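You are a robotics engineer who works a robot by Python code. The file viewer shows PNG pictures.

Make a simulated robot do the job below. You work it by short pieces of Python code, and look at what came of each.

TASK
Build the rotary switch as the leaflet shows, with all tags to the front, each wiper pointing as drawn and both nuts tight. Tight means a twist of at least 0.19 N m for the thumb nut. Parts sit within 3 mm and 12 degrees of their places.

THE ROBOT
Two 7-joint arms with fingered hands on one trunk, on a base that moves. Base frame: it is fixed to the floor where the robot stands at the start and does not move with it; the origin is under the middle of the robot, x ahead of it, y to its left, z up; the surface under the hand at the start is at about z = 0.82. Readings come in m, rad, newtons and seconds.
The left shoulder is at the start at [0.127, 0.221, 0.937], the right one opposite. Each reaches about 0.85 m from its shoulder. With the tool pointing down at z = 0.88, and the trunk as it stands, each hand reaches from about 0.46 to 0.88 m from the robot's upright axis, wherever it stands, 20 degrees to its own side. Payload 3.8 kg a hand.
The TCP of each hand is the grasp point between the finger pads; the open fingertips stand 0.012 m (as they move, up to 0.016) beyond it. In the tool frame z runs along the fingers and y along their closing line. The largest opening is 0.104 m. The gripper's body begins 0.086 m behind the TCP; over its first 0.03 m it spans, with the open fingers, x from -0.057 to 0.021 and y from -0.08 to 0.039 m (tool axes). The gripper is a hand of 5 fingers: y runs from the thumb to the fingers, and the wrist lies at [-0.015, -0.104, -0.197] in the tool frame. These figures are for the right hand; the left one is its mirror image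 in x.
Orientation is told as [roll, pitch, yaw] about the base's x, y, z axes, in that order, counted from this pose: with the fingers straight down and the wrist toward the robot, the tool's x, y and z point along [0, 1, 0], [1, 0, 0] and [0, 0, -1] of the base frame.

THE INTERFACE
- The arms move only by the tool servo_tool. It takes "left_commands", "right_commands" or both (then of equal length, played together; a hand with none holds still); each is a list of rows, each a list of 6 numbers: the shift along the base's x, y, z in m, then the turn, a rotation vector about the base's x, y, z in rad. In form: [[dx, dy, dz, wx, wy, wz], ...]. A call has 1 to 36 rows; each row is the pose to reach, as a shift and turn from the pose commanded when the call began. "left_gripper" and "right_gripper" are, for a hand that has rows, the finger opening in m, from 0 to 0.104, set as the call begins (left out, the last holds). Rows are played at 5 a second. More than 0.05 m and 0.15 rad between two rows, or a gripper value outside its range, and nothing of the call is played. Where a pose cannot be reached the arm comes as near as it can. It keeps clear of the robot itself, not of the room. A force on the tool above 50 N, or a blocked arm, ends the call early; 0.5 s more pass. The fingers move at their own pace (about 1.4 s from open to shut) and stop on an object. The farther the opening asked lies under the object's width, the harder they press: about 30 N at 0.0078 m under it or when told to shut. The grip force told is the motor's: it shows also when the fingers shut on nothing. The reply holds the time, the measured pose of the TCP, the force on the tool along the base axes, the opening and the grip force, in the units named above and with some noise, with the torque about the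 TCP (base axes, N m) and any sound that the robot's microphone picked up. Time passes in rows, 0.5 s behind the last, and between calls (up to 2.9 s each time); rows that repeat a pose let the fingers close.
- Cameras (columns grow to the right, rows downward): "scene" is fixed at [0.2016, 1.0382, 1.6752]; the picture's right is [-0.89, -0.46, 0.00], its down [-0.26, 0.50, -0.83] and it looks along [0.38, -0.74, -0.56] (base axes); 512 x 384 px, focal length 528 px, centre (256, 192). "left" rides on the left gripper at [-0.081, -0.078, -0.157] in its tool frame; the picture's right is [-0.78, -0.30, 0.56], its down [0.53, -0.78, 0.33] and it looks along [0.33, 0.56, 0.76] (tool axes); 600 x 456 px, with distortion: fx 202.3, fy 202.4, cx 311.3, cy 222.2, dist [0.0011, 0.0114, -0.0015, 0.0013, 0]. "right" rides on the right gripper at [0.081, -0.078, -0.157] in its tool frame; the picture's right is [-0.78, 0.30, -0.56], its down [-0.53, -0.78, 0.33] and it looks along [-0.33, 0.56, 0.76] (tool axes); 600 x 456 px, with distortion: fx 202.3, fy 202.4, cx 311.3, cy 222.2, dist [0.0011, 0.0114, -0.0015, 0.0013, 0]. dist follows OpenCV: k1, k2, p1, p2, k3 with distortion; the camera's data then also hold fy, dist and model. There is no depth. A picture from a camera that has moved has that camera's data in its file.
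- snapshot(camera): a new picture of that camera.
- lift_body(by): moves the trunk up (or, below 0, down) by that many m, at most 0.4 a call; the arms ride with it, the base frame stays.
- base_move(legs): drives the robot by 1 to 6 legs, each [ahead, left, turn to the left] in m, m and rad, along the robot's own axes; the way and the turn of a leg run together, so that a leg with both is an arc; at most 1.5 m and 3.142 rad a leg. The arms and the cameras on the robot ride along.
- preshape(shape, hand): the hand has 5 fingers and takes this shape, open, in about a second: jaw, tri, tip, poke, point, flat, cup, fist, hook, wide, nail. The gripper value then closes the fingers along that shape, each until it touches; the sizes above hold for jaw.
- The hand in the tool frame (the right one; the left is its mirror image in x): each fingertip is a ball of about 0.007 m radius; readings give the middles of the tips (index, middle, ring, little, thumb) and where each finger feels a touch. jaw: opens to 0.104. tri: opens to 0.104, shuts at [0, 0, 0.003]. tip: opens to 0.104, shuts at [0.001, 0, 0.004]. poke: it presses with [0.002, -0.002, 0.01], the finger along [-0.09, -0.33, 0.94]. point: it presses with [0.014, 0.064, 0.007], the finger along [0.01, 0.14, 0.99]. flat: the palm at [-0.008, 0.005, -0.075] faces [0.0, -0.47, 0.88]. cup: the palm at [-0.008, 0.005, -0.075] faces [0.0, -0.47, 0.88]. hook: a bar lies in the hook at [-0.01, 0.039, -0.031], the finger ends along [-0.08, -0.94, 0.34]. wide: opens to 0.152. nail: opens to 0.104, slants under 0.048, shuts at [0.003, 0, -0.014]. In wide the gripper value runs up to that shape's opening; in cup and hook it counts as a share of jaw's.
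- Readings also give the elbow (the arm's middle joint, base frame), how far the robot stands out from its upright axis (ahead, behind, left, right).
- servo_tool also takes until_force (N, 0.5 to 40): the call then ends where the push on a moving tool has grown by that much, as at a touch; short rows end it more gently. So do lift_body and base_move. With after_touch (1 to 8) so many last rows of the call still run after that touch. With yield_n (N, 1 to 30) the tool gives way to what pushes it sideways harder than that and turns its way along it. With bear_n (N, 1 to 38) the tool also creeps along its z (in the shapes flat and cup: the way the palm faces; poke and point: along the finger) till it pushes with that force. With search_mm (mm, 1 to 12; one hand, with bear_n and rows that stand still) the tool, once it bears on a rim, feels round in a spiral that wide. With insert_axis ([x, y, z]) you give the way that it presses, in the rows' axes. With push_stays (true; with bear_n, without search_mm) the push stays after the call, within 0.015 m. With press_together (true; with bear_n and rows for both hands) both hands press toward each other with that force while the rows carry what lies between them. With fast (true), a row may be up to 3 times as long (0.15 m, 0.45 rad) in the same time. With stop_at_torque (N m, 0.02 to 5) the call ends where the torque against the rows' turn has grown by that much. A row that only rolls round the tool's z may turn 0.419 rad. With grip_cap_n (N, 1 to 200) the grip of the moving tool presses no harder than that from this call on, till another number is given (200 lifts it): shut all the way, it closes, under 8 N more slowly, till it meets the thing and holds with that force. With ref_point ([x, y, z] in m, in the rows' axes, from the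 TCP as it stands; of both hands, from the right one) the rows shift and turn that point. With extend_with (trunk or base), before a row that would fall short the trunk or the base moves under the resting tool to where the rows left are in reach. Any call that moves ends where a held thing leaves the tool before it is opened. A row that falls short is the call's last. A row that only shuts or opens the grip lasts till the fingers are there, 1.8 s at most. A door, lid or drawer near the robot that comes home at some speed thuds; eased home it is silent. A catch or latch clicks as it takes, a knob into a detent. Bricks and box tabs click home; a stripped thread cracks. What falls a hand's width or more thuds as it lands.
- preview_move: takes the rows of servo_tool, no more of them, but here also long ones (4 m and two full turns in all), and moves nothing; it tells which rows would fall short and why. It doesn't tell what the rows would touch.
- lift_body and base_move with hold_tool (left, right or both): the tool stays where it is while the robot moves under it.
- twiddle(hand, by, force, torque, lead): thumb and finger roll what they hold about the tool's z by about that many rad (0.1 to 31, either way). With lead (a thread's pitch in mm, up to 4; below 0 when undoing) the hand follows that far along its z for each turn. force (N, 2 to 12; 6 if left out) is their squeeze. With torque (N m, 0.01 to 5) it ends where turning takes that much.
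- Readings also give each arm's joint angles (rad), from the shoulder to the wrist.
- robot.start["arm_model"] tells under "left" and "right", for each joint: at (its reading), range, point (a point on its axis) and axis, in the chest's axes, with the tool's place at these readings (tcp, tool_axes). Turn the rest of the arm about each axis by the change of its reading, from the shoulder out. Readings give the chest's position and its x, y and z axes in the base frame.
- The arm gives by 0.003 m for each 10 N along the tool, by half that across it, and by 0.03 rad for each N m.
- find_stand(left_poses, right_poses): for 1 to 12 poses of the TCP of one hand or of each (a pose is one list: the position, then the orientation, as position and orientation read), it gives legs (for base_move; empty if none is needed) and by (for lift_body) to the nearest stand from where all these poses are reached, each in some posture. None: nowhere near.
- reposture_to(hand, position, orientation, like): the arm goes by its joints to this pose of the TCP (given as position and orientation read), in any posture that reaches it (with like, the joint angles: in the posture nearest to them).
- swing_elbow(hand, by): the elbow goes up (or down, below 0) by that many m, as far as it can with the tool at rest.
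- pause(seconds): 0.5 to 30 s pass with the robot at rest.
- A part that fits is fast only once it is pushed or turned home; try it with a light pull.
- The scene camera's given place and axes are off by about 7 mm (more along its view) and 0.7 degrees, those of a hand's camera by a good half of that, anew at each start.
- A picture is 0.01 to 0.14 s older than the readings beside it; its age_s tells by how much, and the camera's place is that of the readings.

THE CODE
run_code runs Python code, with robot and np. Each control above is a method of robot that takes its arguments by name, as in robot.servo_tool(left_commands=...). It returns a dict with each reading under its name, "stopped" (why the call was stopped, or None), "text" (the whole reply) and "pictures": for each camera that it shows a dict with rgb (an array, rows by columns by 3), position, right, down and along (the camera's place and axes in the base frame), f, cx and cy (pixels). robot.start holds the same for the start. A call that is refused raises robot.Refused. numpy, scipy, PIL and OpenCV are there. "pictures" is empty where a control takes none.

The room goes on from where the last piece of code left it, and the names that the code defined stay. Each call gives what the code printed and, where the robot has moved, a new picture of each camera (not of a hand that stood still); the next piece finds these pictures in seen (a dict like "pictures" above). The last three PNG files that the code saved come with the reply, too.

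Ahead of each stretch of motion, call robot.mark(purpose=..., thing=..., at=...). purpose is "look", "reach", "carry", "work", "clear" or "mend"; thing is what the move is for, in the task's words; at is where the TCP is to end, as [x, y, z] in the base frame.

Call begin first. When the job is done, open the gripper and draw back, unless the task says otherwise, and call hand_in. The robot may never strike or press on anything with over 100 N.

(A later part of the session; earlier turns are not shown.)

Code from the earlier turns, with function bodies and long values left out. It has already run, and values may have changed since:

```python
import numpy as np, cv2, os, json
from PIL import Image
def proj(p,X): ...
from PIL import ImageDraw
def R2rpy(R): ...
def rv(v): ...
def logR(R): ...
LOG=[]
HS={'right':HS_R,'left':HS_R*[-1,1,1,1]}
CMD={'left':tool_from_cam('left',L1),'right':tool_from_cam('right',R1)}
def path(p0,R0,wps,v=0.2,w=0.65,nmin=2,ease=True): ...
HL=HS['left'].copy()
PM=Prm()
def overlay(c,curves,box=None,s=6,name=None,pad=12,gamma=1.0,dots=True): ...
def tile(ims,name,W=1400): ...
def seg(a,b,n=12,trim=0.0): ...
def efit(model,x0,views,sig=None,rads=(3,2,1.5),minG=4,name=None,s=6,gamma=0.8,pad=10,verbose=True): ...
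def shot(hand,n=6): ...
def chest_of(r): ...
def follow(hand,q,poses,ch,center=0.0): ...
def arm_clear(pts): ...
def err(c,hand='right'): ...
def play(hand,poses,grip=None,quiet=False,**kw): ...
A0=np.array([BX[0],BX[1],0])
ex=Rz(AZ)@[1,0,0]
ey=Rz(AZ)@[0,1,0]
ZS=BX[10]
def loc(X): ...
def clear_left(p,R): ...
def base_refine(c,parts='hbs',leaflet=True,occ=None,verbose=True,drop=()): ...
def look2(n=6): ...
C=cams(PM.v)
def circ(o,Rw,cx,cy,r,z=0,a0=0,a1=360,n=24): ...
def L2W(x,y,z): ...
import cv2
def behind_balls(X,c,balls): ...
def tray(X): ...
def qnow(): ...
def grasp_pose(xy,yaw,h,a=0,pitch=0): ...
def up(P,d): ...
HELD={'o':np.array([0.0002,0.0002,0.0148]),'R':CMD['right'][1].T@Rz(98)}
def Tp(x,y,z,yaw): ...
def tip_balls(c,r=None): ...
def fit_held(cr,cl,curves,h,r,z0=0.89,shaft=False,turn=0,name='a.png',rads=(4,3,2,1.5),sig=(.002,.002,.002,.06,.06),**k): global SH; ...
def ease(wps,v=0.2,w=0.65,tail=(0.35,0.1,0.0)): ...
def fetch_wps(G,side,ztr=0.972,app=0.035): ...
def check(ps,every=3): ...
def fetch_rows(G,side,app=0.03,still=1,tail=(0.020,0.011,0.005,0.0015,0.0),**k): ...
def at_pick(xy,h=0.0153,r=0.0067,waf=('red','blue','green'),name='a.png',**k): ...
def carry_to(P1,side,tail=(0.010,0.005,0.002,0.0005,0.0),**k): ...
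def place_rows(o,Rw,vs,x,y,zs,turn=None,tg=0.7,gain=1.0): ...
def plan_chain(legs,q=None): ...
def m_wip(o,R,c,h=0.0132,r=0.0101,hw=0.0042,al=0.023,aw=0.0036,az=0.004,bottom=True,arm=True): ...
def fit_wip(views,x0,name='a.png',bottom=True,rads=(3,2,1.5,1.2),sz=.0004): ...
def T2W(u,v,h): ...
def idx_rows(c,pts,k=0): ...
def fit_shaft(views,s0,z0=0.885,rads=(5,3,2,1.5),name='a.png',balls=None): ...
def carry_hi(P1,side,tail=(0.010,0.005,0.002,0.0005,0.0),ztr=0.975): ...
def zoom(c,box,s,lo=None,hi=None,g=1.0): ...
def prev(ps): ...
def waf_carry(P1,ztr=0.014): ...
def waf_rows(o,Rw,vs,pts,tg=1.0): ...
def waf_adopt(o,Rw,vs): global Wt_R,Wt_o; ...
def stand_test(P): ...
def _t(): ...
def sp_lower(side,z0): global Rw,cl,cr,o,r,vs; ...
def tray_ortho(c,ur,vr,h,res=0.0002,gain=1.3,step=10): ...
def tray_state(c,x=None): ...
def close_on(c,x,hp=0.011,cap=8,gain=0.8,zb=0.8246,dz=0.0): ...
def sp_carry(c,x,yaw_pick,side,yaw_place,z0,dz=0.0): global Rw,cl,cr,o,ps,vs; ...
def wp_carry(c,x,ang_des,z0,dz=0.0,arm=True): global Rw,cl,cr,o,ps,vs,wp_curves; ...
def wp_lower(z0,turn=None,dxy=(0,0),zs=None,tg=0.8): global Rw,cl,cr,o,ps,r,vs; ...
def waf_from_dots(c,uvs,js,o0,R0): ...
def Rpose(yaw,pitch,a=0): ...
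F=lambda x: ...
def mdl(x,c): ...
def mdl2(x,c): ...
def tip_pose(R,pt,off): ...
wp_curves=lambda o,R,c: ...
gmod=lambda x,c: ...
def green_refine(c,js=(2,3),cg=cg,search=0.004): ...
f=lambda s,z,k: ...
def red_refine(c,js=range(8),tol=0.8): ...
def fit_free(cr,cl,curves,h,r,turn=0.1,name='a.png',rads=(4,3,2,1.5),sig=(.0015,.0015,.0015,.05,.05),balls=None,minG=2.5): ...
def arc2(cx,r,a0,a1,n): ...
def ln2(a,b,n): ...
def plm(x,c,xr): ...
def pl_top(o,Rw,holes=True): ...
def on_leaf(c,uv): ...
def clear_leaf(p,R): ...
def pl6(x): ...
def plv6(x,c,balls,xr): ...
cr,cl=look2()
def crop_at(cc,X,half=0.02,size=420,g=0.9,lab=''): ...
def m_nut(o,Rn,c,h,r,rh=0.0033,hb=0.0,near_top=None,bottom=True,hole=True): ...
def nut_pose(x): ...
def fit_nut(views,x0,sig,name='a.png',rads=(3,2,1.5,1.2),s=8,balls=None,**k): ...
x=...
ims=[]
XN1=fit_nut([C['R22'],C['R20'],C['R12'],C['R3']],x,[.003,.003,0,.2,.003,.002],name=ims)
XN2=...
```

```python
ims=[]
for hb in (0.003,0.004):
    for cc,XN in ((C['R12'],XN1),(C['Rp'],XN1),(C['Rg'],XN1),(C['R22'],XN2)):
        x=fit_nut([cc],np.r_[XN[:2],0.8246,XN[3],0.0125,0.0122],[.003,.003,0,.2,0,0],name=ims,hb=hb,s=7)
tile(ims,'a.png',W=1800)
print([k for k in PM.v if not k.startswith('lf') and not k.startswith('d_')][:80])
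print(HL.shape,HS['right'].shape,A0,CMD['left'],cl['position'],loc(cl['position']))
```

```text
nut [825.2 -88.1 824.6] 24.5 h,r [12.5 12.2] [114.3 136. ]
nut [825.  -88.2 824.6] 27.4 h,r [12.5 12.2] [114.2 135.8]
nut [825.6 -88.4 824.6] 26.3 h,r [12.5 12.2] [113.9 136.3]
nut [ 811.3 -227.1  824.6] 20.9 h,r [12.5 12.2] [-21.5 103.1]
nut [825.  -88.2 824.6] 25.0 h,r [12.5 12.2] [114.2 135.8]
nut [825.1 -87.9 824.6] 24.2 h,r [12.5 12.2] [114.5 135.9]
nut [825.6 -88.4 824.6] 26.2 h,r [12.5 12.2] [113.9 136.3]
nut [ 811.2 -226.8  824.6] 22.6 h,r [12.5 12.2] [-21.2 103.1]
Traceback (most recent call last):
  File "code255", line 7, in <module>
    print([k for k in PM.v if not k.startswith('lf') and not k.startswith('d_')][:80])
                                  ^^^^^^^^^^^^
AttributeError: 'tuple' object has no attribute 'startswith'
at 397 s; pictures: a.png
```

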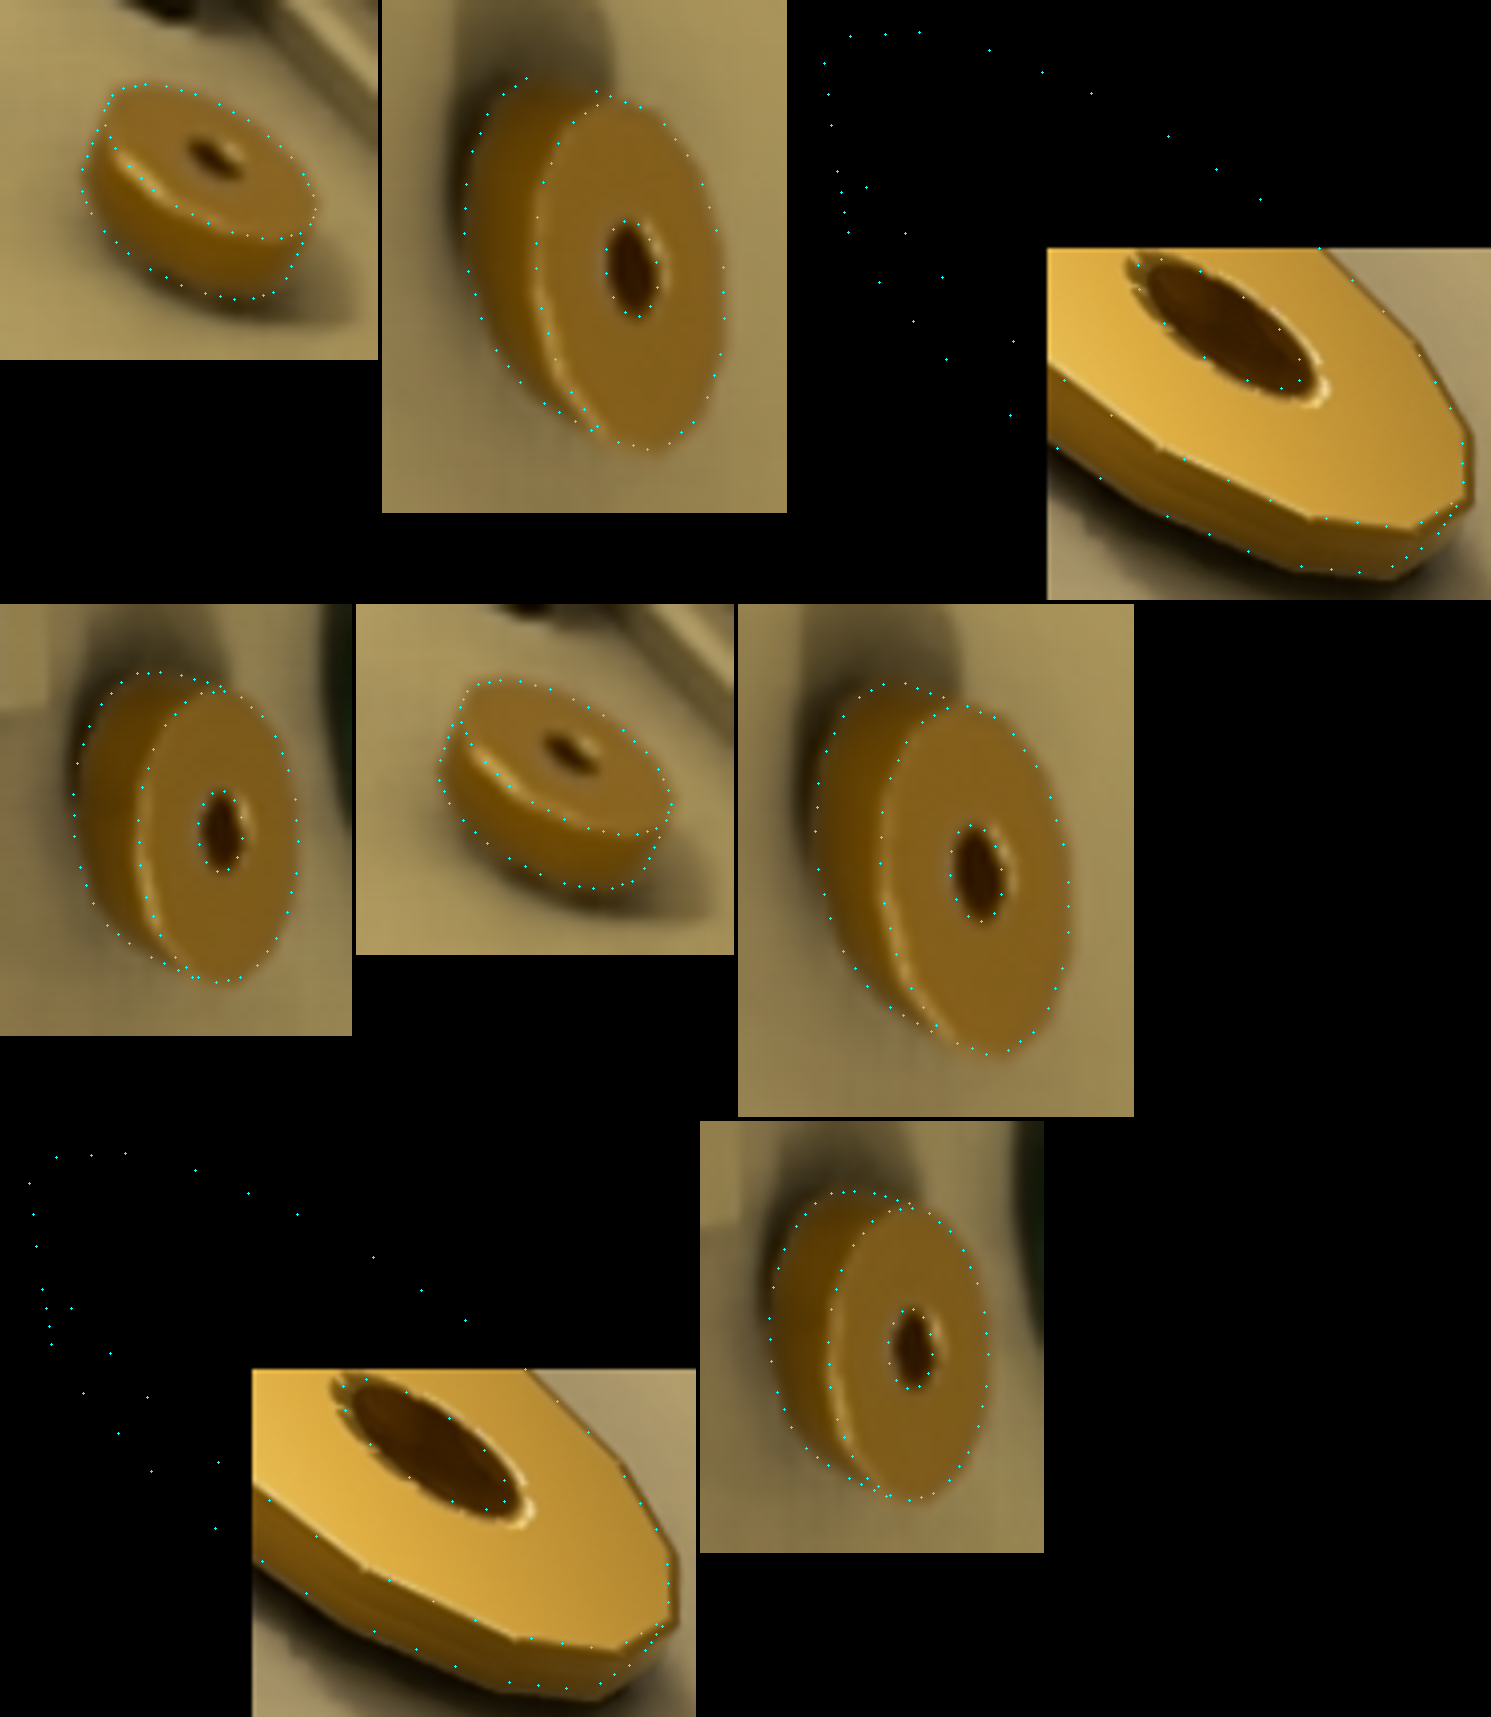

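```python
print([k for k in PM.v if isinstance(k,str)][:80])
print(HL.shape,HS['right'].shape,A0,CMD['left'],loc(cl['position']))
for k in PM.v:
    if isinstance(k,str) and k.startswith('b') and k not in('brown','blue'): print(k,np.round(PM.v[k],4))
print(np.round(HL*1000).astype(int).tolist())
def ortho_local(c,xr,yr,z,res=0.0003,gain=1.3):
    ys=np.arange(yr[1],yr[0],-res*1000); xs=np.arange(xr[1],xr[0],-res*1000); W=L2W(0,0,z)+xs[:,None,None]*ex/1000+ys[None,:,None]*ey/1000; uv=proj(c,W).astype(np.float32)
    I=Image.fromarray(np.clip(cv2.remap(c['f32'],uv[...,0],uv[...,1],cv2.INTER_CUBIC)*gain,0,255).astype(np.uint8)); d=ImageDraw.Draw(I)
    for gx in range(int(np.ceil(xr[0]/10)*10),xr[1],10):
        y=(xr[1]-gx)/res/1000; d.text((2,y-5),str(gx),fill=(255,0,0))
        for gy in range(int(np.ceil(yr[0]/10)*10),yr[1],10): xx=(yr[1]-gy)/res/1000; d.ellipse([xx-1,y-1,xx+1,y+1],fill=(0,255,255))
    for gy in range(int(np.ceil(yr[0]/10)*10),yr[1],10): d.text(((yr[1]-gy)/res/1000-8,2),str(gy),fill=(255,0,0))
    return I
tile([ortho_local(cc,(-80,80),(-90,90),0.8325) for cc in (cr,cl,C['Rd'])],'a.png',W=1900)
```

```text
['m_left', 'm_right', 'm_scene', 'v_L0', 'v_L1', 'v_L2', 'v_L3', 'v_R0', 'v_R1', 'v_R3', 'red', 'brown', 'blue', 'green', 'rd', 'base', 'lab', 'lfpl', 'v_R5', 'v_R6', 'v_R17', 'v_L4', 'v_R18', 'v_R12', 'v_R9']
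(13, 4) (13, 4) [0.6364 0.1507 0.    ] (array([0.685, 0.318, 0.895]), array([[ 0.273 ,  0.7729,  0.5728],
       [ 0.9379, -0.0812, -0.3374],
       [-0.2142,  0.6293, -0.747 ]])) [-59.3 182.  982. ]
base [0.6361 0.1507 0.3587 0.8485 0.8488 0.9449 0.0399 0.0042 0.8348]
[[-6, 12, 3, 12], [28, 12, 0, 12], [43, 12, -19, 12], [0, -12, 2, 12], [0, 45, -40, 18], [40, 40, -50, 18], [0, -40, -50, 20], [17, 10, -90, 45], [17, -40, -120, 45], [15, -80, -165, 50], [15, -104, -197, 50], [15, -137, -240, 55], [-81, -78, -157, 30]]
at 397 s; pictures: a.png
```

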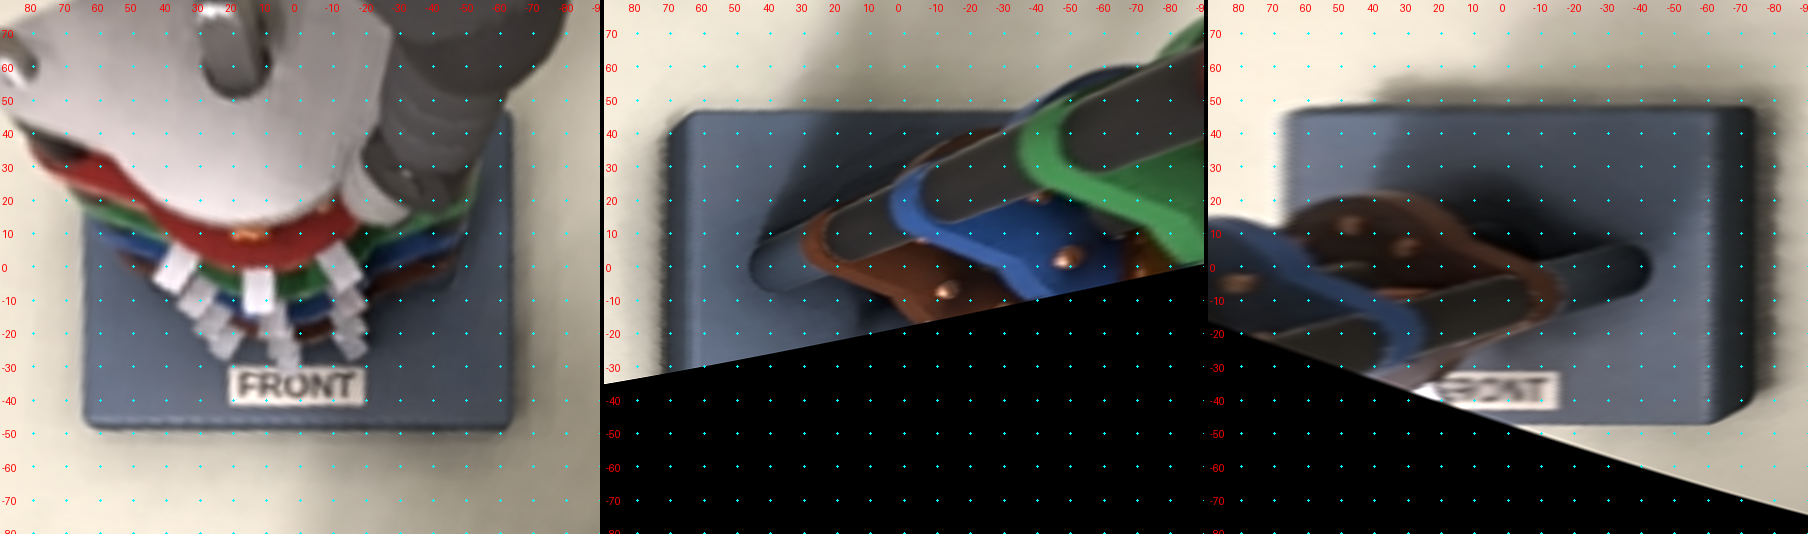

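```python
XN1=np.array([0.8252,-0.0882,0.8246,np.radians(25),0.0125,0.0123]); XN2=np.array([0.8112,-0.2270,0.8246,np.radians(22),0.0125,0.0123])
G=grasp_pose(XN1[:2],70,0.0108,pitch=-1)
robot.mark(purpose='clear',thing='top plate',at=(CMD['right'][0]+[0,0,0.04]).round(4).tolist())
P=CMD['right']
r=play('right',[up(P,-0.001),up(P,-0.001),up(P,0.004),up(P,0.016),up(P,0.032),up(P,0.042)],grip=0.060)
p,R=CMD['right']; w=logR(G[1]@R.T); d=(G[0]-p)[:2]; f=lambda s,z,k:(np.r_[p[:2]+d*s,z],rv(w*k)@R)
ps=path(p,R,[f(0.12,0.984,0.15),f(0.35,0.975,0.45),f(0.82,0.905,0.9),up(G,0.03)],v=0.2,w=0.65)+[up(G,d_) for d_ in (0.020,0.011,0.005,0.0015,0.0)]
check(ps)
robot.mark(purpose='reach',thing='thumb nut',at=G[0].round(4).tolist())
r=play('right',ps,grip=0.031,grip_cap_n=8)
c=shot('right',8); err(c); ims=[]; balls=[b for b in tip_balls(c)]
x=fit_nut([c],XN1,[.003,.003,.0006,.1,0,0],name=ims,hb=0.0035,balls=[(b,rr) for b,rr in balls if np.linalg.norm(b-c['position'])<np.linalg.norm(XN1[:3]-c['position'])-0.003],s=12); tray_state(c,x)
cl=base_refine(shot('left',6)); ims.append(zoom(cl,(430,80,600,330),5)); tile(ims,'a.png',W=1900)
```

```text
t 399.0 p [640.  148.2 978.9] cmd [637.2 149.3 978.9] F [-0.4, -0.1, -0.7] T [0.0, -0.03, 0.03] w 0.0631 g 0.0 elb [ 0.6  -0.26  1.03]
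    idx [-0.2 37.   3.9] thumb [ -0.4 -38.5   2.4] touch None
rows 16 min clear 0.054 min margin 0.61 max err 0.0000 end q [ 2.02  0.98 -1.29  1.55  1.87 -1.27 -0.47] elbow [ 0.55 -0.39  0.94]
every row is in reach
t 402.5 p [826.4 -89.2 838.6] cmd [825.8 -88.2 839.3] F [0.4, 0.7, -0.2] T [0.0, 0.02, 0.0] w 0.0316 g 0.0 elb [ 0.55 -0.39  0.94]
    idx [ 1.4 23.   4.1] thumb [  0.4 -23.4   3.9] touch None
pose err mm [-2.  -0.2 -0.8] deg [ 0.02 -0.1   0.32]
nut [825.8 -87.7 824.9] 18.2 h,r [12.5 12.3] [114.6 136.7]
idx [135.3 144.1] h 10.4; thumb [ 93.7 123.5] h 9.8; part [114.6 136.7]
refine n 29 [ 1.2 -0.6  0.9  0.2 -0.2 -1.3] rms 0.06
at 403 s; pictures: scene, right, a.png
```

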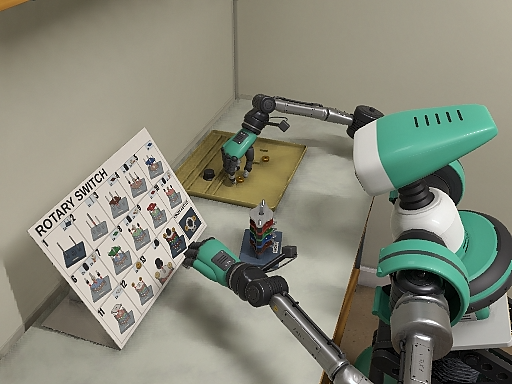

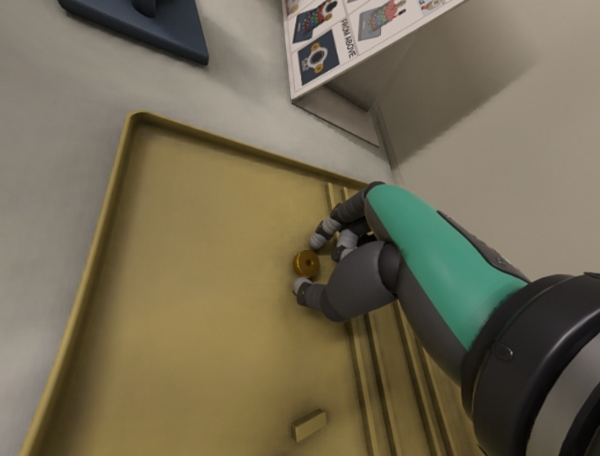

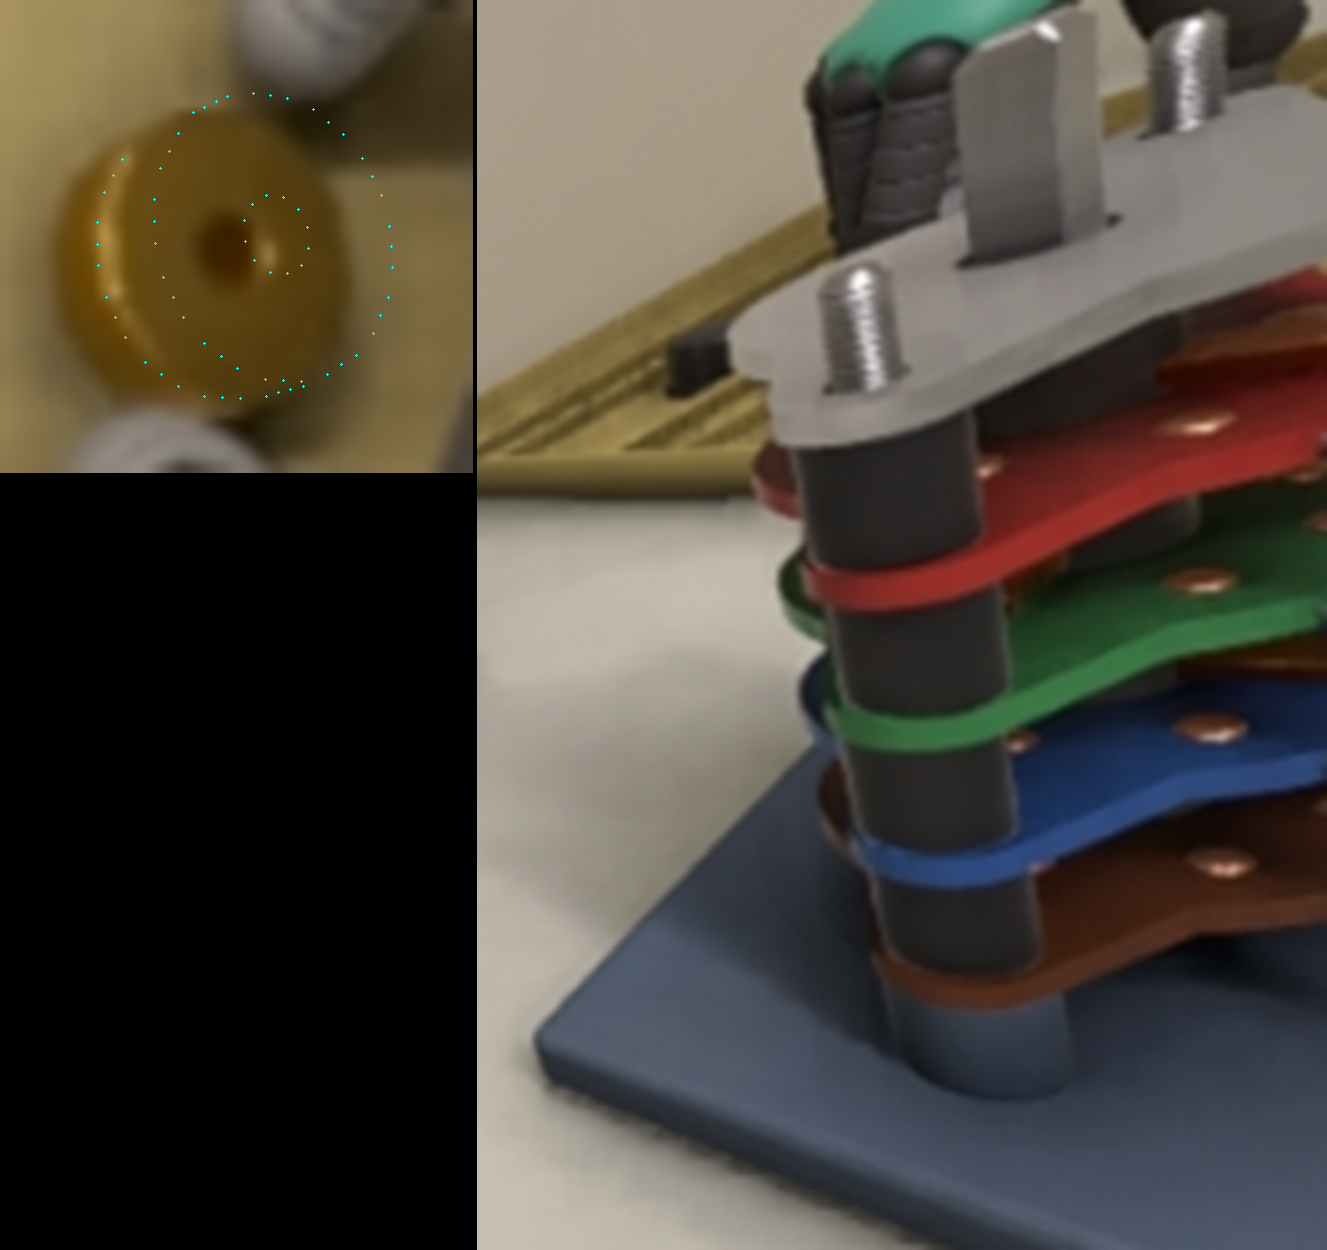

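```python
bl=[(b,rr) for b,rr in balls if np.linalg.norm(b-c['position'])<np.linalg.norm(XN1[:3]-c['position'])-0.003]
x0=XN1.copy(); x0[:2]+=[-0.0025,0.0]
x=fit_nut([c],x0,[.003,.003,.0008,.1,0,0],name='a.png',hb=0.0035,balls=bl,s=14,rads=(2.5,2,1.5,1.2),near_top=False); tray_state(c,x)
p,R=c['tool']; print('nut underside in tool',(R.T@(x[:3]-p)*1000).round(1))
```

```text
nut [821.5 -89.9 824.8] 26.0 h,r [12.5 12.3] [113.1 132. ]
idx [135.3 144.1] h 10.4; thumb [ 93.7 123.5] h 9.8; part [113.1 132. ]
nut underside in tool [ 1.8 -2.4 13.6]
at 403 s; pictures: a.png
```

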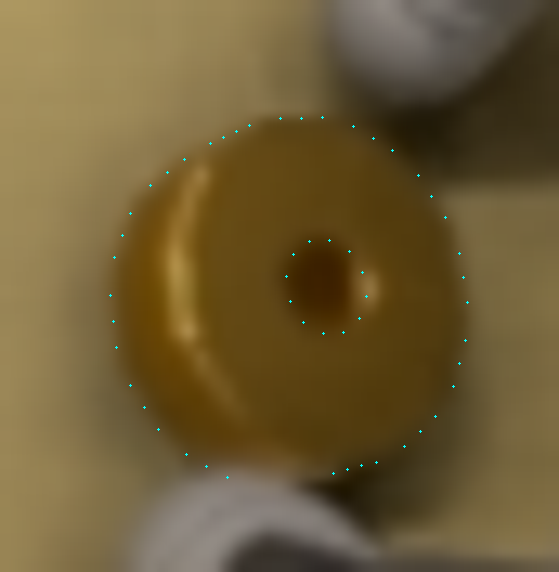

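```python
r,ok=close_on(c,x,hp=0.0099,zb=x[2]); HELD['R']=CMD['right'][1].T@rv([0,0,x[3]]); HELD['o'][:2]=[0.0005,-0.0003]; print(ok,HELD['o'].round(4))
nut_curves=lambda o,R,c:m_nut(o,R,c,0.0125,0.0123,hb=0.0035)
if ok:
    P1=Tp(0,40,ZS+0.004,np.degrees(x[3])+15); ps=carry_to(P1,1,ztr=0.968); t=prev(ps+[up(ps[-1],-0.017)])
    o_=follow('right',qnow(),ps,chest_of(LOG[-1])); cl_=min(arm_clear(k[2]) for k in o_); print(t,'clear',round(cl_,3),len(ps),min(clear_left(*k) for k in ps))
    if 'every row' in t and cl_>0.04:
        robot.mark(purpose='carry',thing='thumb nut',at=P1[0].round(4).tolist())
        r=play('right',ps); cr,cl=look2(); o,Rw,vs=fit_held(cr,cl,nut_curves,0.0125,0.0123,z0=0.932,turn=0.15,minG=2.5)
```

```text
t 403.4 p [825.1 -90.4 839.3] cmd [824.4 -89.3 839.3] F [0.2, 0.4, 1.5] T [0.02, 0.0, 0.04] w 0.0154 g 8.0 elb [ 0.55 -0.39  0.94]
    idx [-0.8 16.   4.9] thumb [ -0.1 -19.9   4.3] touch [[0.0013, 0.011, 0.0054], None, None, None, [0.0007, -0.0144, 0.0046]]
True [ 0.0005 -0.0003  0.0136]
every row is in reach clear 0.057 18 0.06
t 407.3 p [622.  189.5 963. ] cmd [622.4 189.1 962.8] F [0.2, 0.1, -0.1] T [-0.01, 0.02, -0.03] w 0.018 g 4.3 elb [ 0.6  -0.22  1.03]
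    idx [-0.8 16.   4.9] thumb [  0.6 -18.8   2.9] touch [[0.0013, 0.0107, 0.0039], None, None, None, [0.001, -0.0132, 0.0026]]
refine n 11 [ 1.4 -0.4 -1.2 -0.4  1.5 -1.5] rms 0.09
refine n 29 [ 1.2 -0.6  0.8  0.1 -0.2 -1.4] rms 0.07
part mm [  0.6  40.6 949. ] tilt/turn deg [-1.8  1.6 19.3] 
in tool [ 0.4 -0.6 15.3]
pose err mm [0.7 0.1 1.5] deg [ 0.1  -0.18 -0.19]
at 407 s; pictures: scene, right, a.png
```

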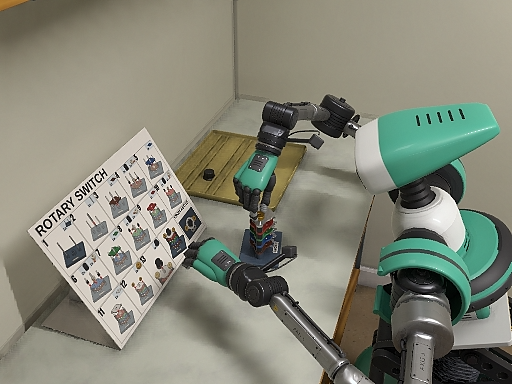

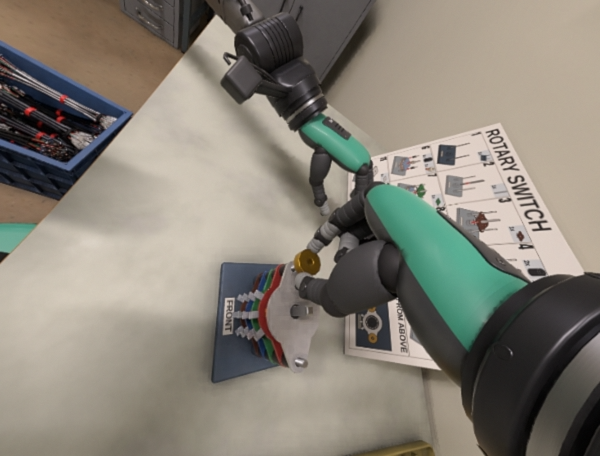

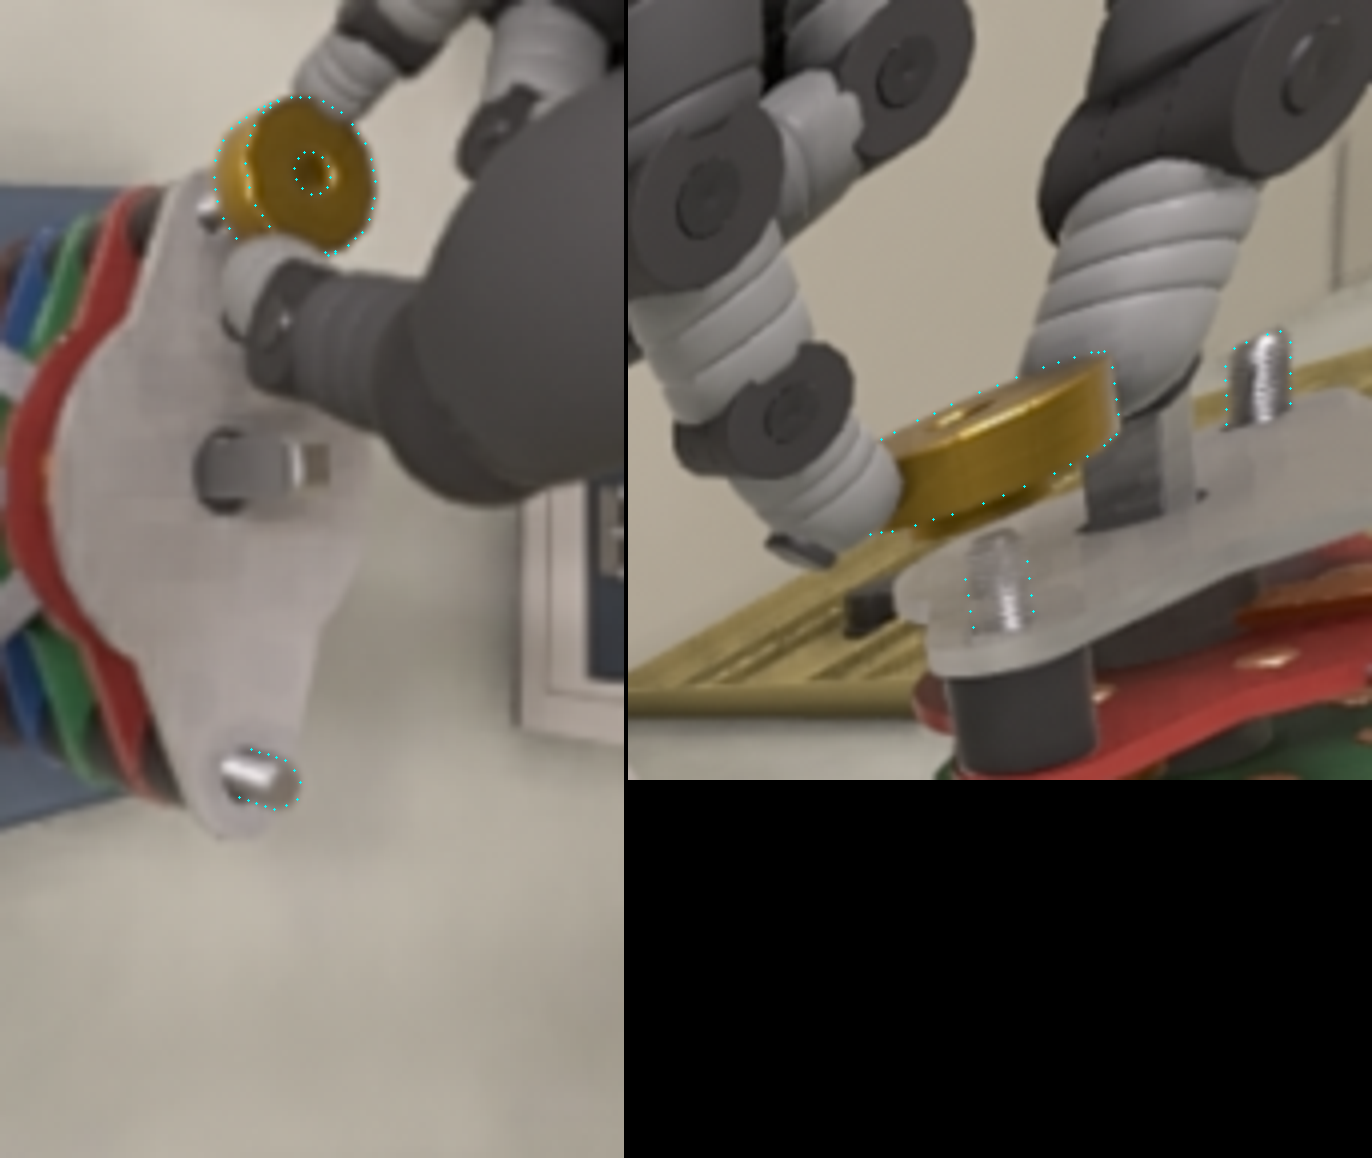

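```python
z=o[2]; ps=place_rows(o,Rw,vs,0.1,40.1,[z-0.001,ZS+0.0015,ZS+0.0003,ZS-0.0007,ZS-0.0017,ZS-0.0027,ZS-0.0037,ZS-0.005,ZS-0.0065],tg=0.7)
robot.mark(purpose='carry',thing='thumb nut',at=ps[4][0].round(4).tolist())
p,R=vs[0]['tool']; HELD['o']=R.T@(o-p); HELD['R']=R.T@Rw
r=play('right',ps,until_force=2.0)
cr,cl=look2(); o,Rw,vs=fit_held(cr,cl,nut_curves,0.0125,0.0123,z0=0.932,turn=0.05,minG=2.5)
```

```text
t 408.8 p [623.1 187.9 959.7] cmd [621.9 188.  959.7] F [0.8, 0.2, 0.6] T [0.01, -0.02, 0.0] w 0.0169 g 4.0 elb [ 0.61 -0.23  1.03]
    idx [-0.4 14.8  4.4] thumb [  0.6 -18.8   2.9] touch [[0.0008, 0.0111, 0.0041], None, None, None, [0.0024, -0.0135, 0.0027]]
    >> stopped in row 5 (right hand): the force on the tool changed by as much as was asked; the commanded pose now lies on the row's line, as far along as the tool got
refine n 11 [ 0.6 -0.  -0.4 -1.   0.4 -0.1] rms 0.12
refine n 29 [ 1.3 -0.6  0.7  0.1 -0.2 -1.4] rms 0.06
part mm [ -1.2  39.4 945.1] tilt/turn deg [ 1.6  0.1 19.4] 
in tool [ 1.  -1.1 14.9]
pose err mm [ 0.5 -0.5  0.3] deg [-0.13 -0.02 -0.17]
at 409 s; pictures: scene, right, a.png
```

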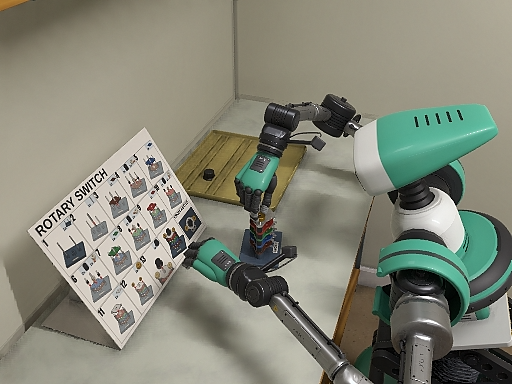

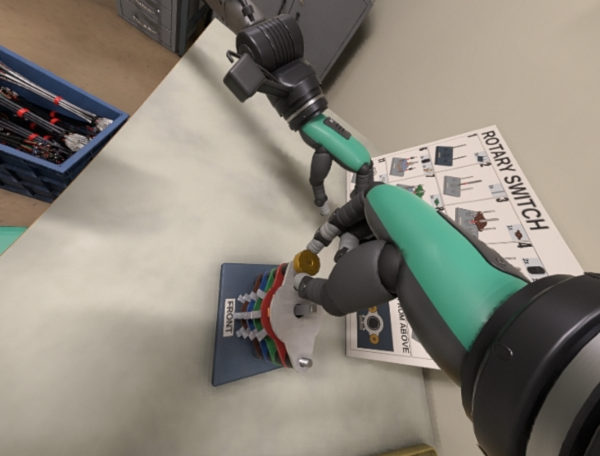

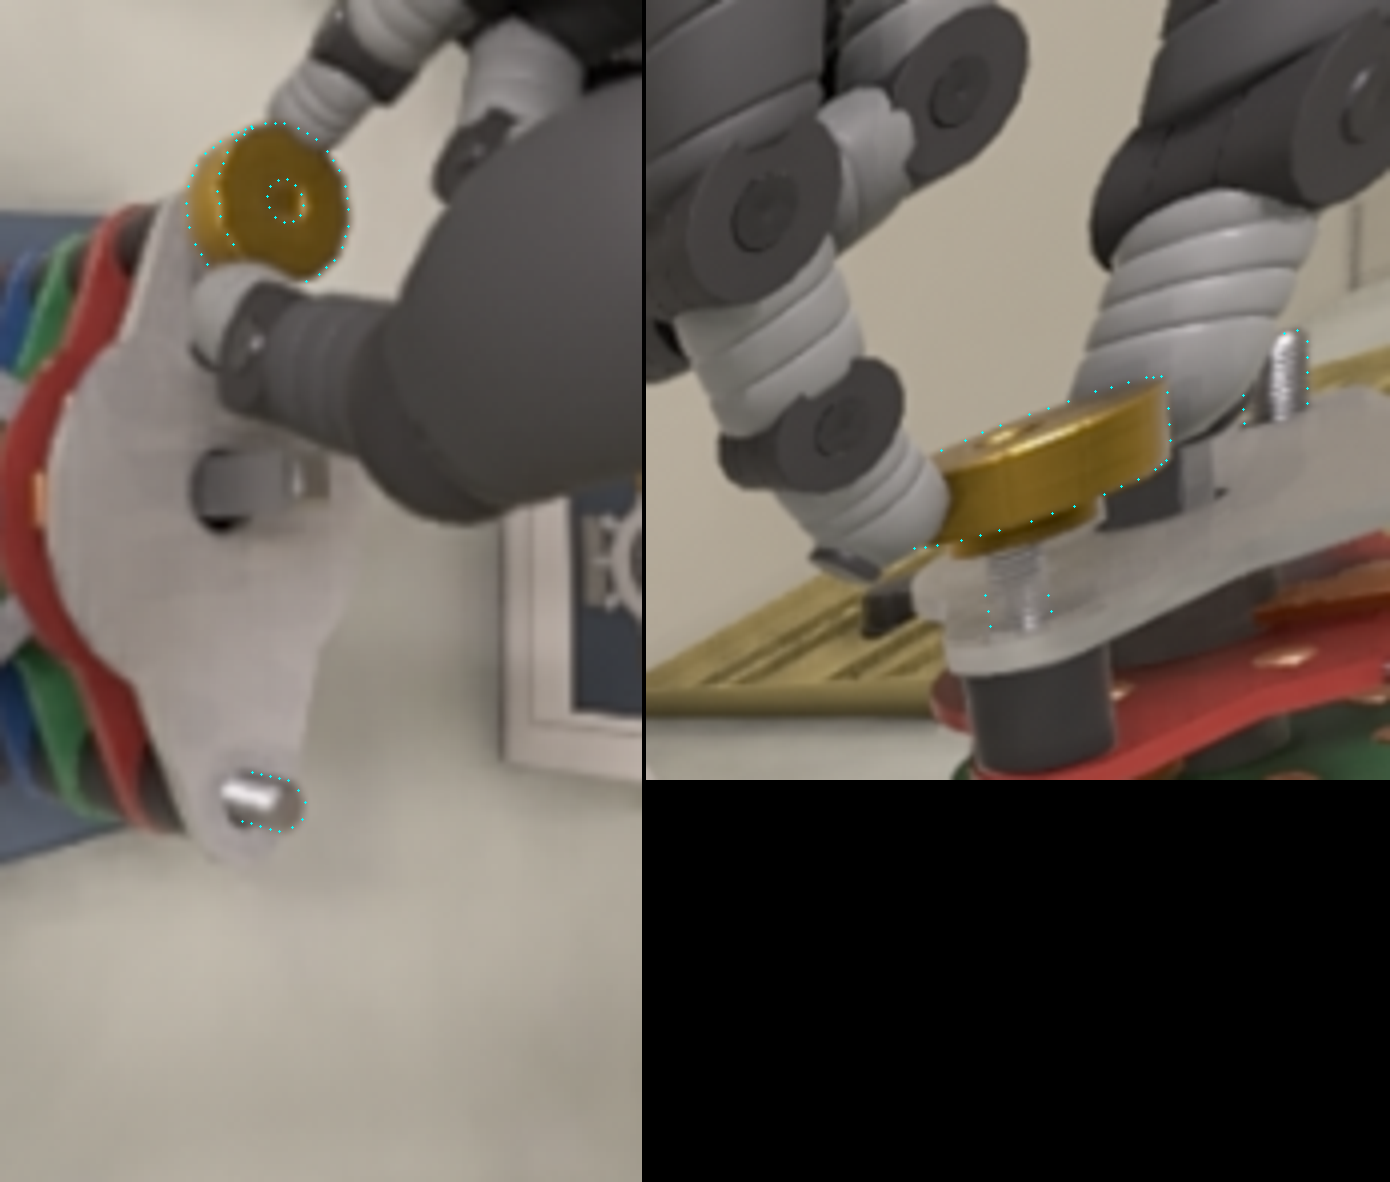

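```python
z=o[2]; ps=place_rows(o,Rw,vs,-0.1,39.95,[z+0.0004,z+0.0002,z-0.0006,z-0.0014,z-0.0022,z-0.003,z-0.004,z-0.005,z-0.006],tg=0.4)
p,R=vs[0]['tool']; HELD['o']=R.T@(o-p); HELD['R']=R.T@Rw
r=play('right',ps,until_force=2.5)
cr,cl=look2(); o,Rw,vs=fit_held(cr,cl,nut_curves,0.0125,0.0123,z0=0.932,turn=0.05,minG=2.5)
ims=[zoom(cl,(460,90,560,175),12,g=0.8)]; tile(ims,'b.png')
```

```text
t 410.9 p [623.9 188.3 954.4] cmd [622.8 188.9 953.7] F [-1.2, 0.4, -0.5] T [0.05, -0.02, -0.03] w 0.0183 g 3.8 elb [ 0.61 -0.23  1.03]
    idx [-0.4 14.8  4.4] thumb [ -0.9 -19.1   2.7] touch [[0.0009, 0.0098, 0.0041], None, None, None, [0.0009, -0.0138, 0.0037]]
refine n 11 [ 0.5 -0.3  0.5  0.9 -0.4 -0.6] rms 0.11
refine n 29 [ 1.1 -0.6  0.9  0.2 -0.3 -1.3] rms 0.06
part mm [ -0.5  39.7 941.3] tilt/turn deg [ 1.2  2.5 20.9] 
in tool [ 1.1 -1.6 14.6]
pose err mm [ 0.2 -0.4  2.3] deg [-0.1  -0.08 -0.15]
at 411 s; pictures: scene, right, a.png, b.png
```

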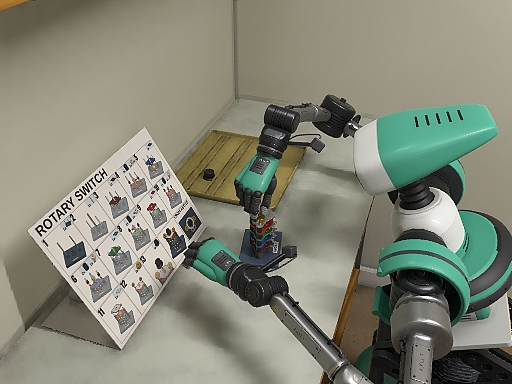

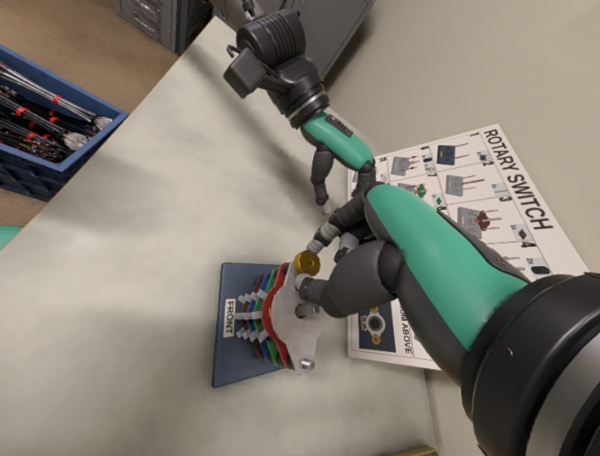

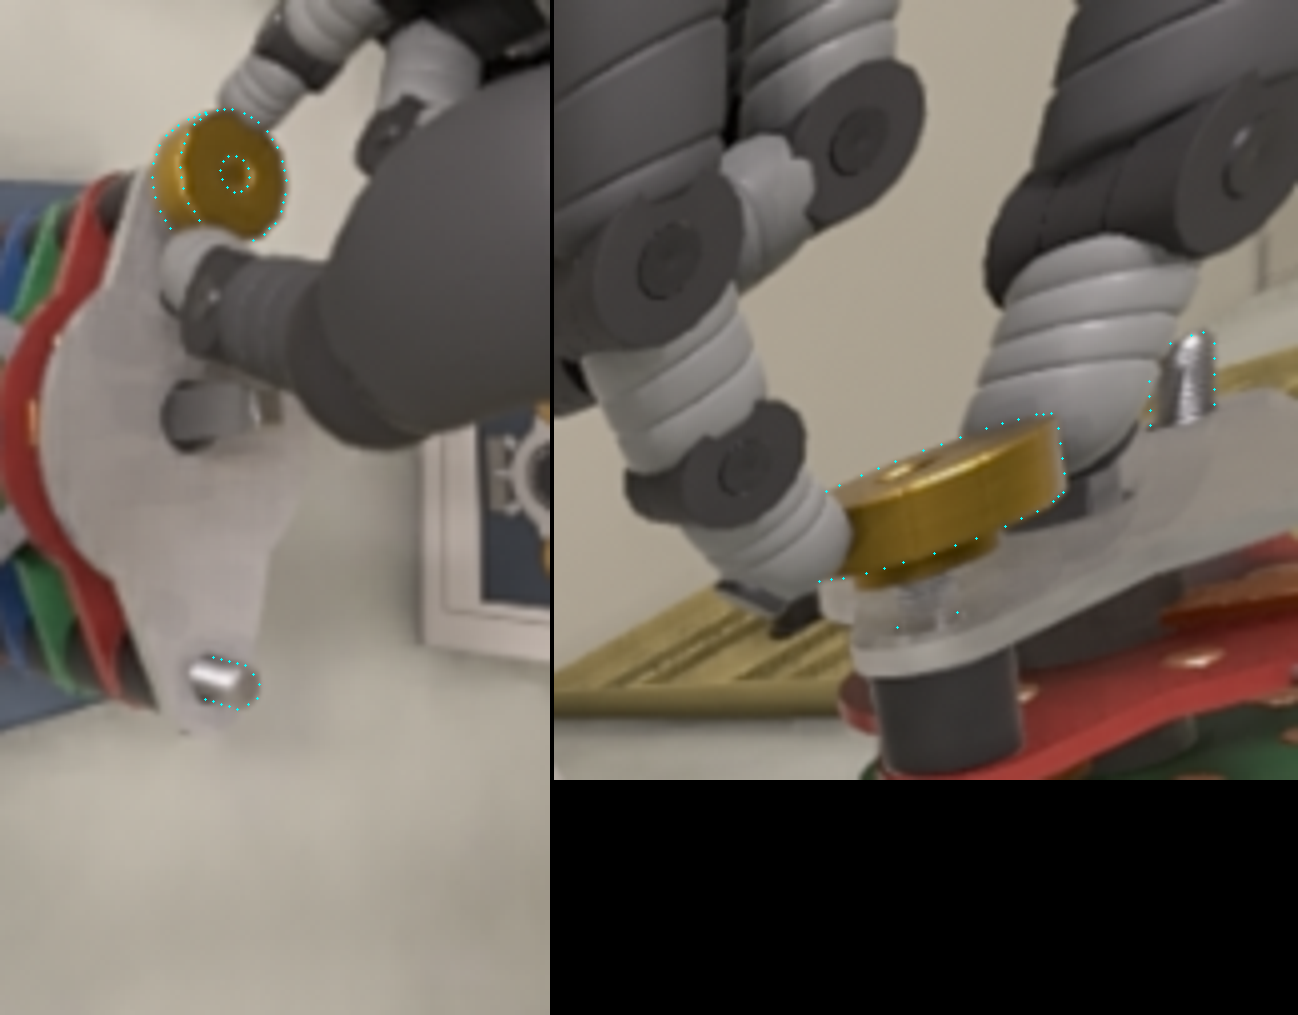

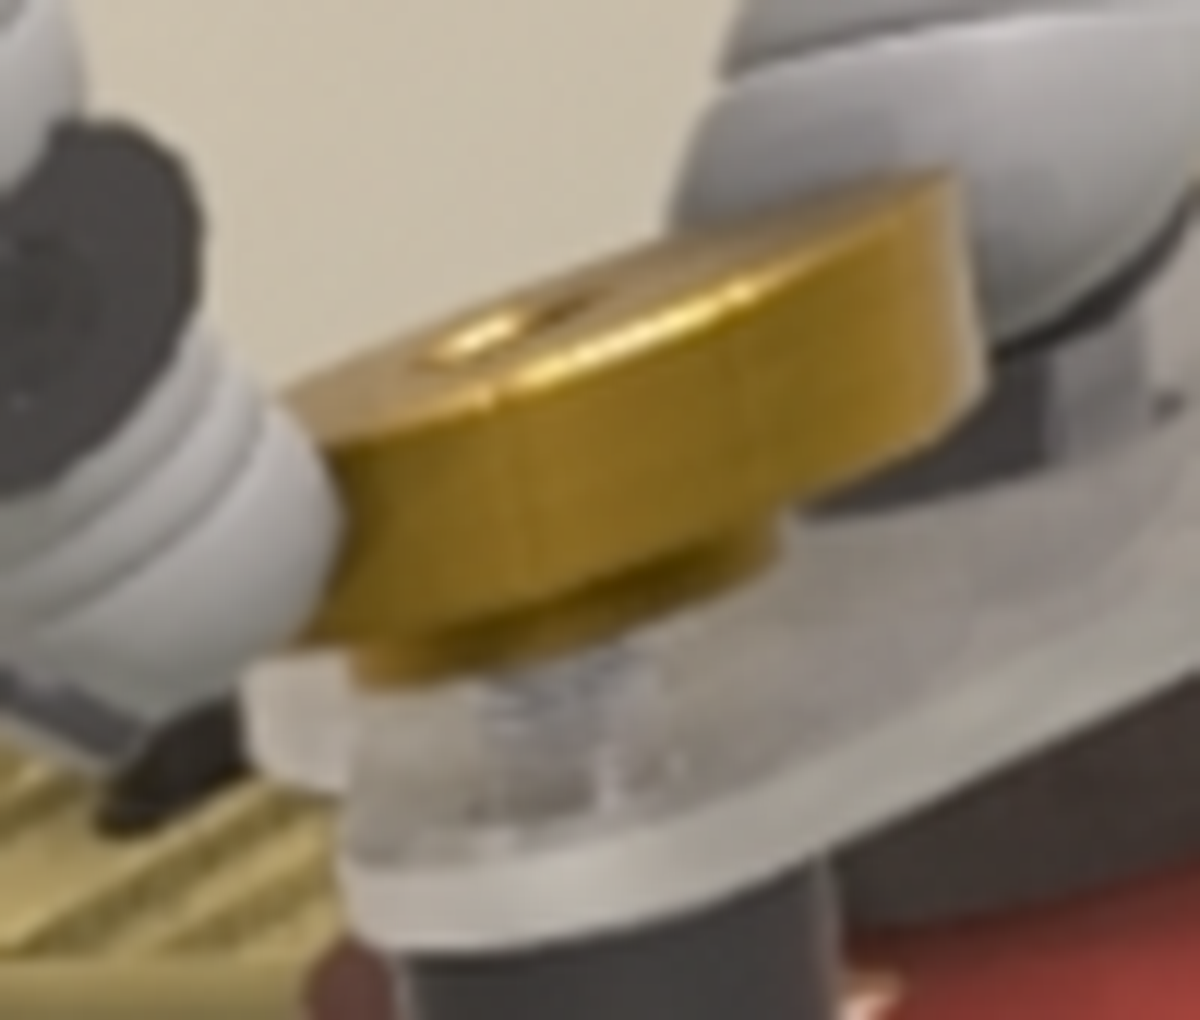

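```python
z=o[2]; ps=place_rows(o,Rw,vs,-0.15,39.9,[z-d_ for d_ in (0.0008,0.0016,0.0024,0.0032,0.004,0.005,0.006,0.007)],tg=0.4)
p,R=vs[0]['tool']; HELD['o']=R.T@(o-p); HELD['R']=R.T@Rw
r=play('right',ps,until_force=2.0)
cr,cl=look2(); o,Rw,vs=fit_held(cr,cl,nut_curves,0.0125,0.0123,z0=0.932,turn=0.05,minG=2.5); print(np.degrees(R2rpy(CMD['right'][1])))
```

```text
t 412.6 p [623.6 189.1 952.6] cmd [622.7 189.2 952.6] F [0.2, 0.7, 1.0] T [0.01, 0.01, -0.01] w 0.0154 g 4.4 elb [ 0.6  -0.23  1.02]
    idx [-0.2 15.7  4.9] thumb [ -0.6 -18.9   3.4] touch [[0.001, 0.0109, 0.0041], None, None, None, [0.0013, -0.0131, 0.0032]]
    >> stopped in row 6 (right hand): the force on the tool changed by as much as was asked; the commanded pose now lies on the row's line, as far along as the tool got
refine n 11 [ 1.   0.3 -0.1  0.2  0.4 -0.5] rms 0.12
refine n 29 [ 1.2 -0.6  0.7  0.1 -0.2 -1.4] rms 0.06
part mm [ -0.6  40.4 938.1] tilt/turn deg [-0.1  0.8 20. ] 
in tool [ 1.  -1.2 15.1]
pose err mm [-0.4 -0.5  0.6] deg [-0.05  0.08 -0.15]
[-1.5661 -2.5958 85.0649]
at 413 s; pictures: scene, a.png
```

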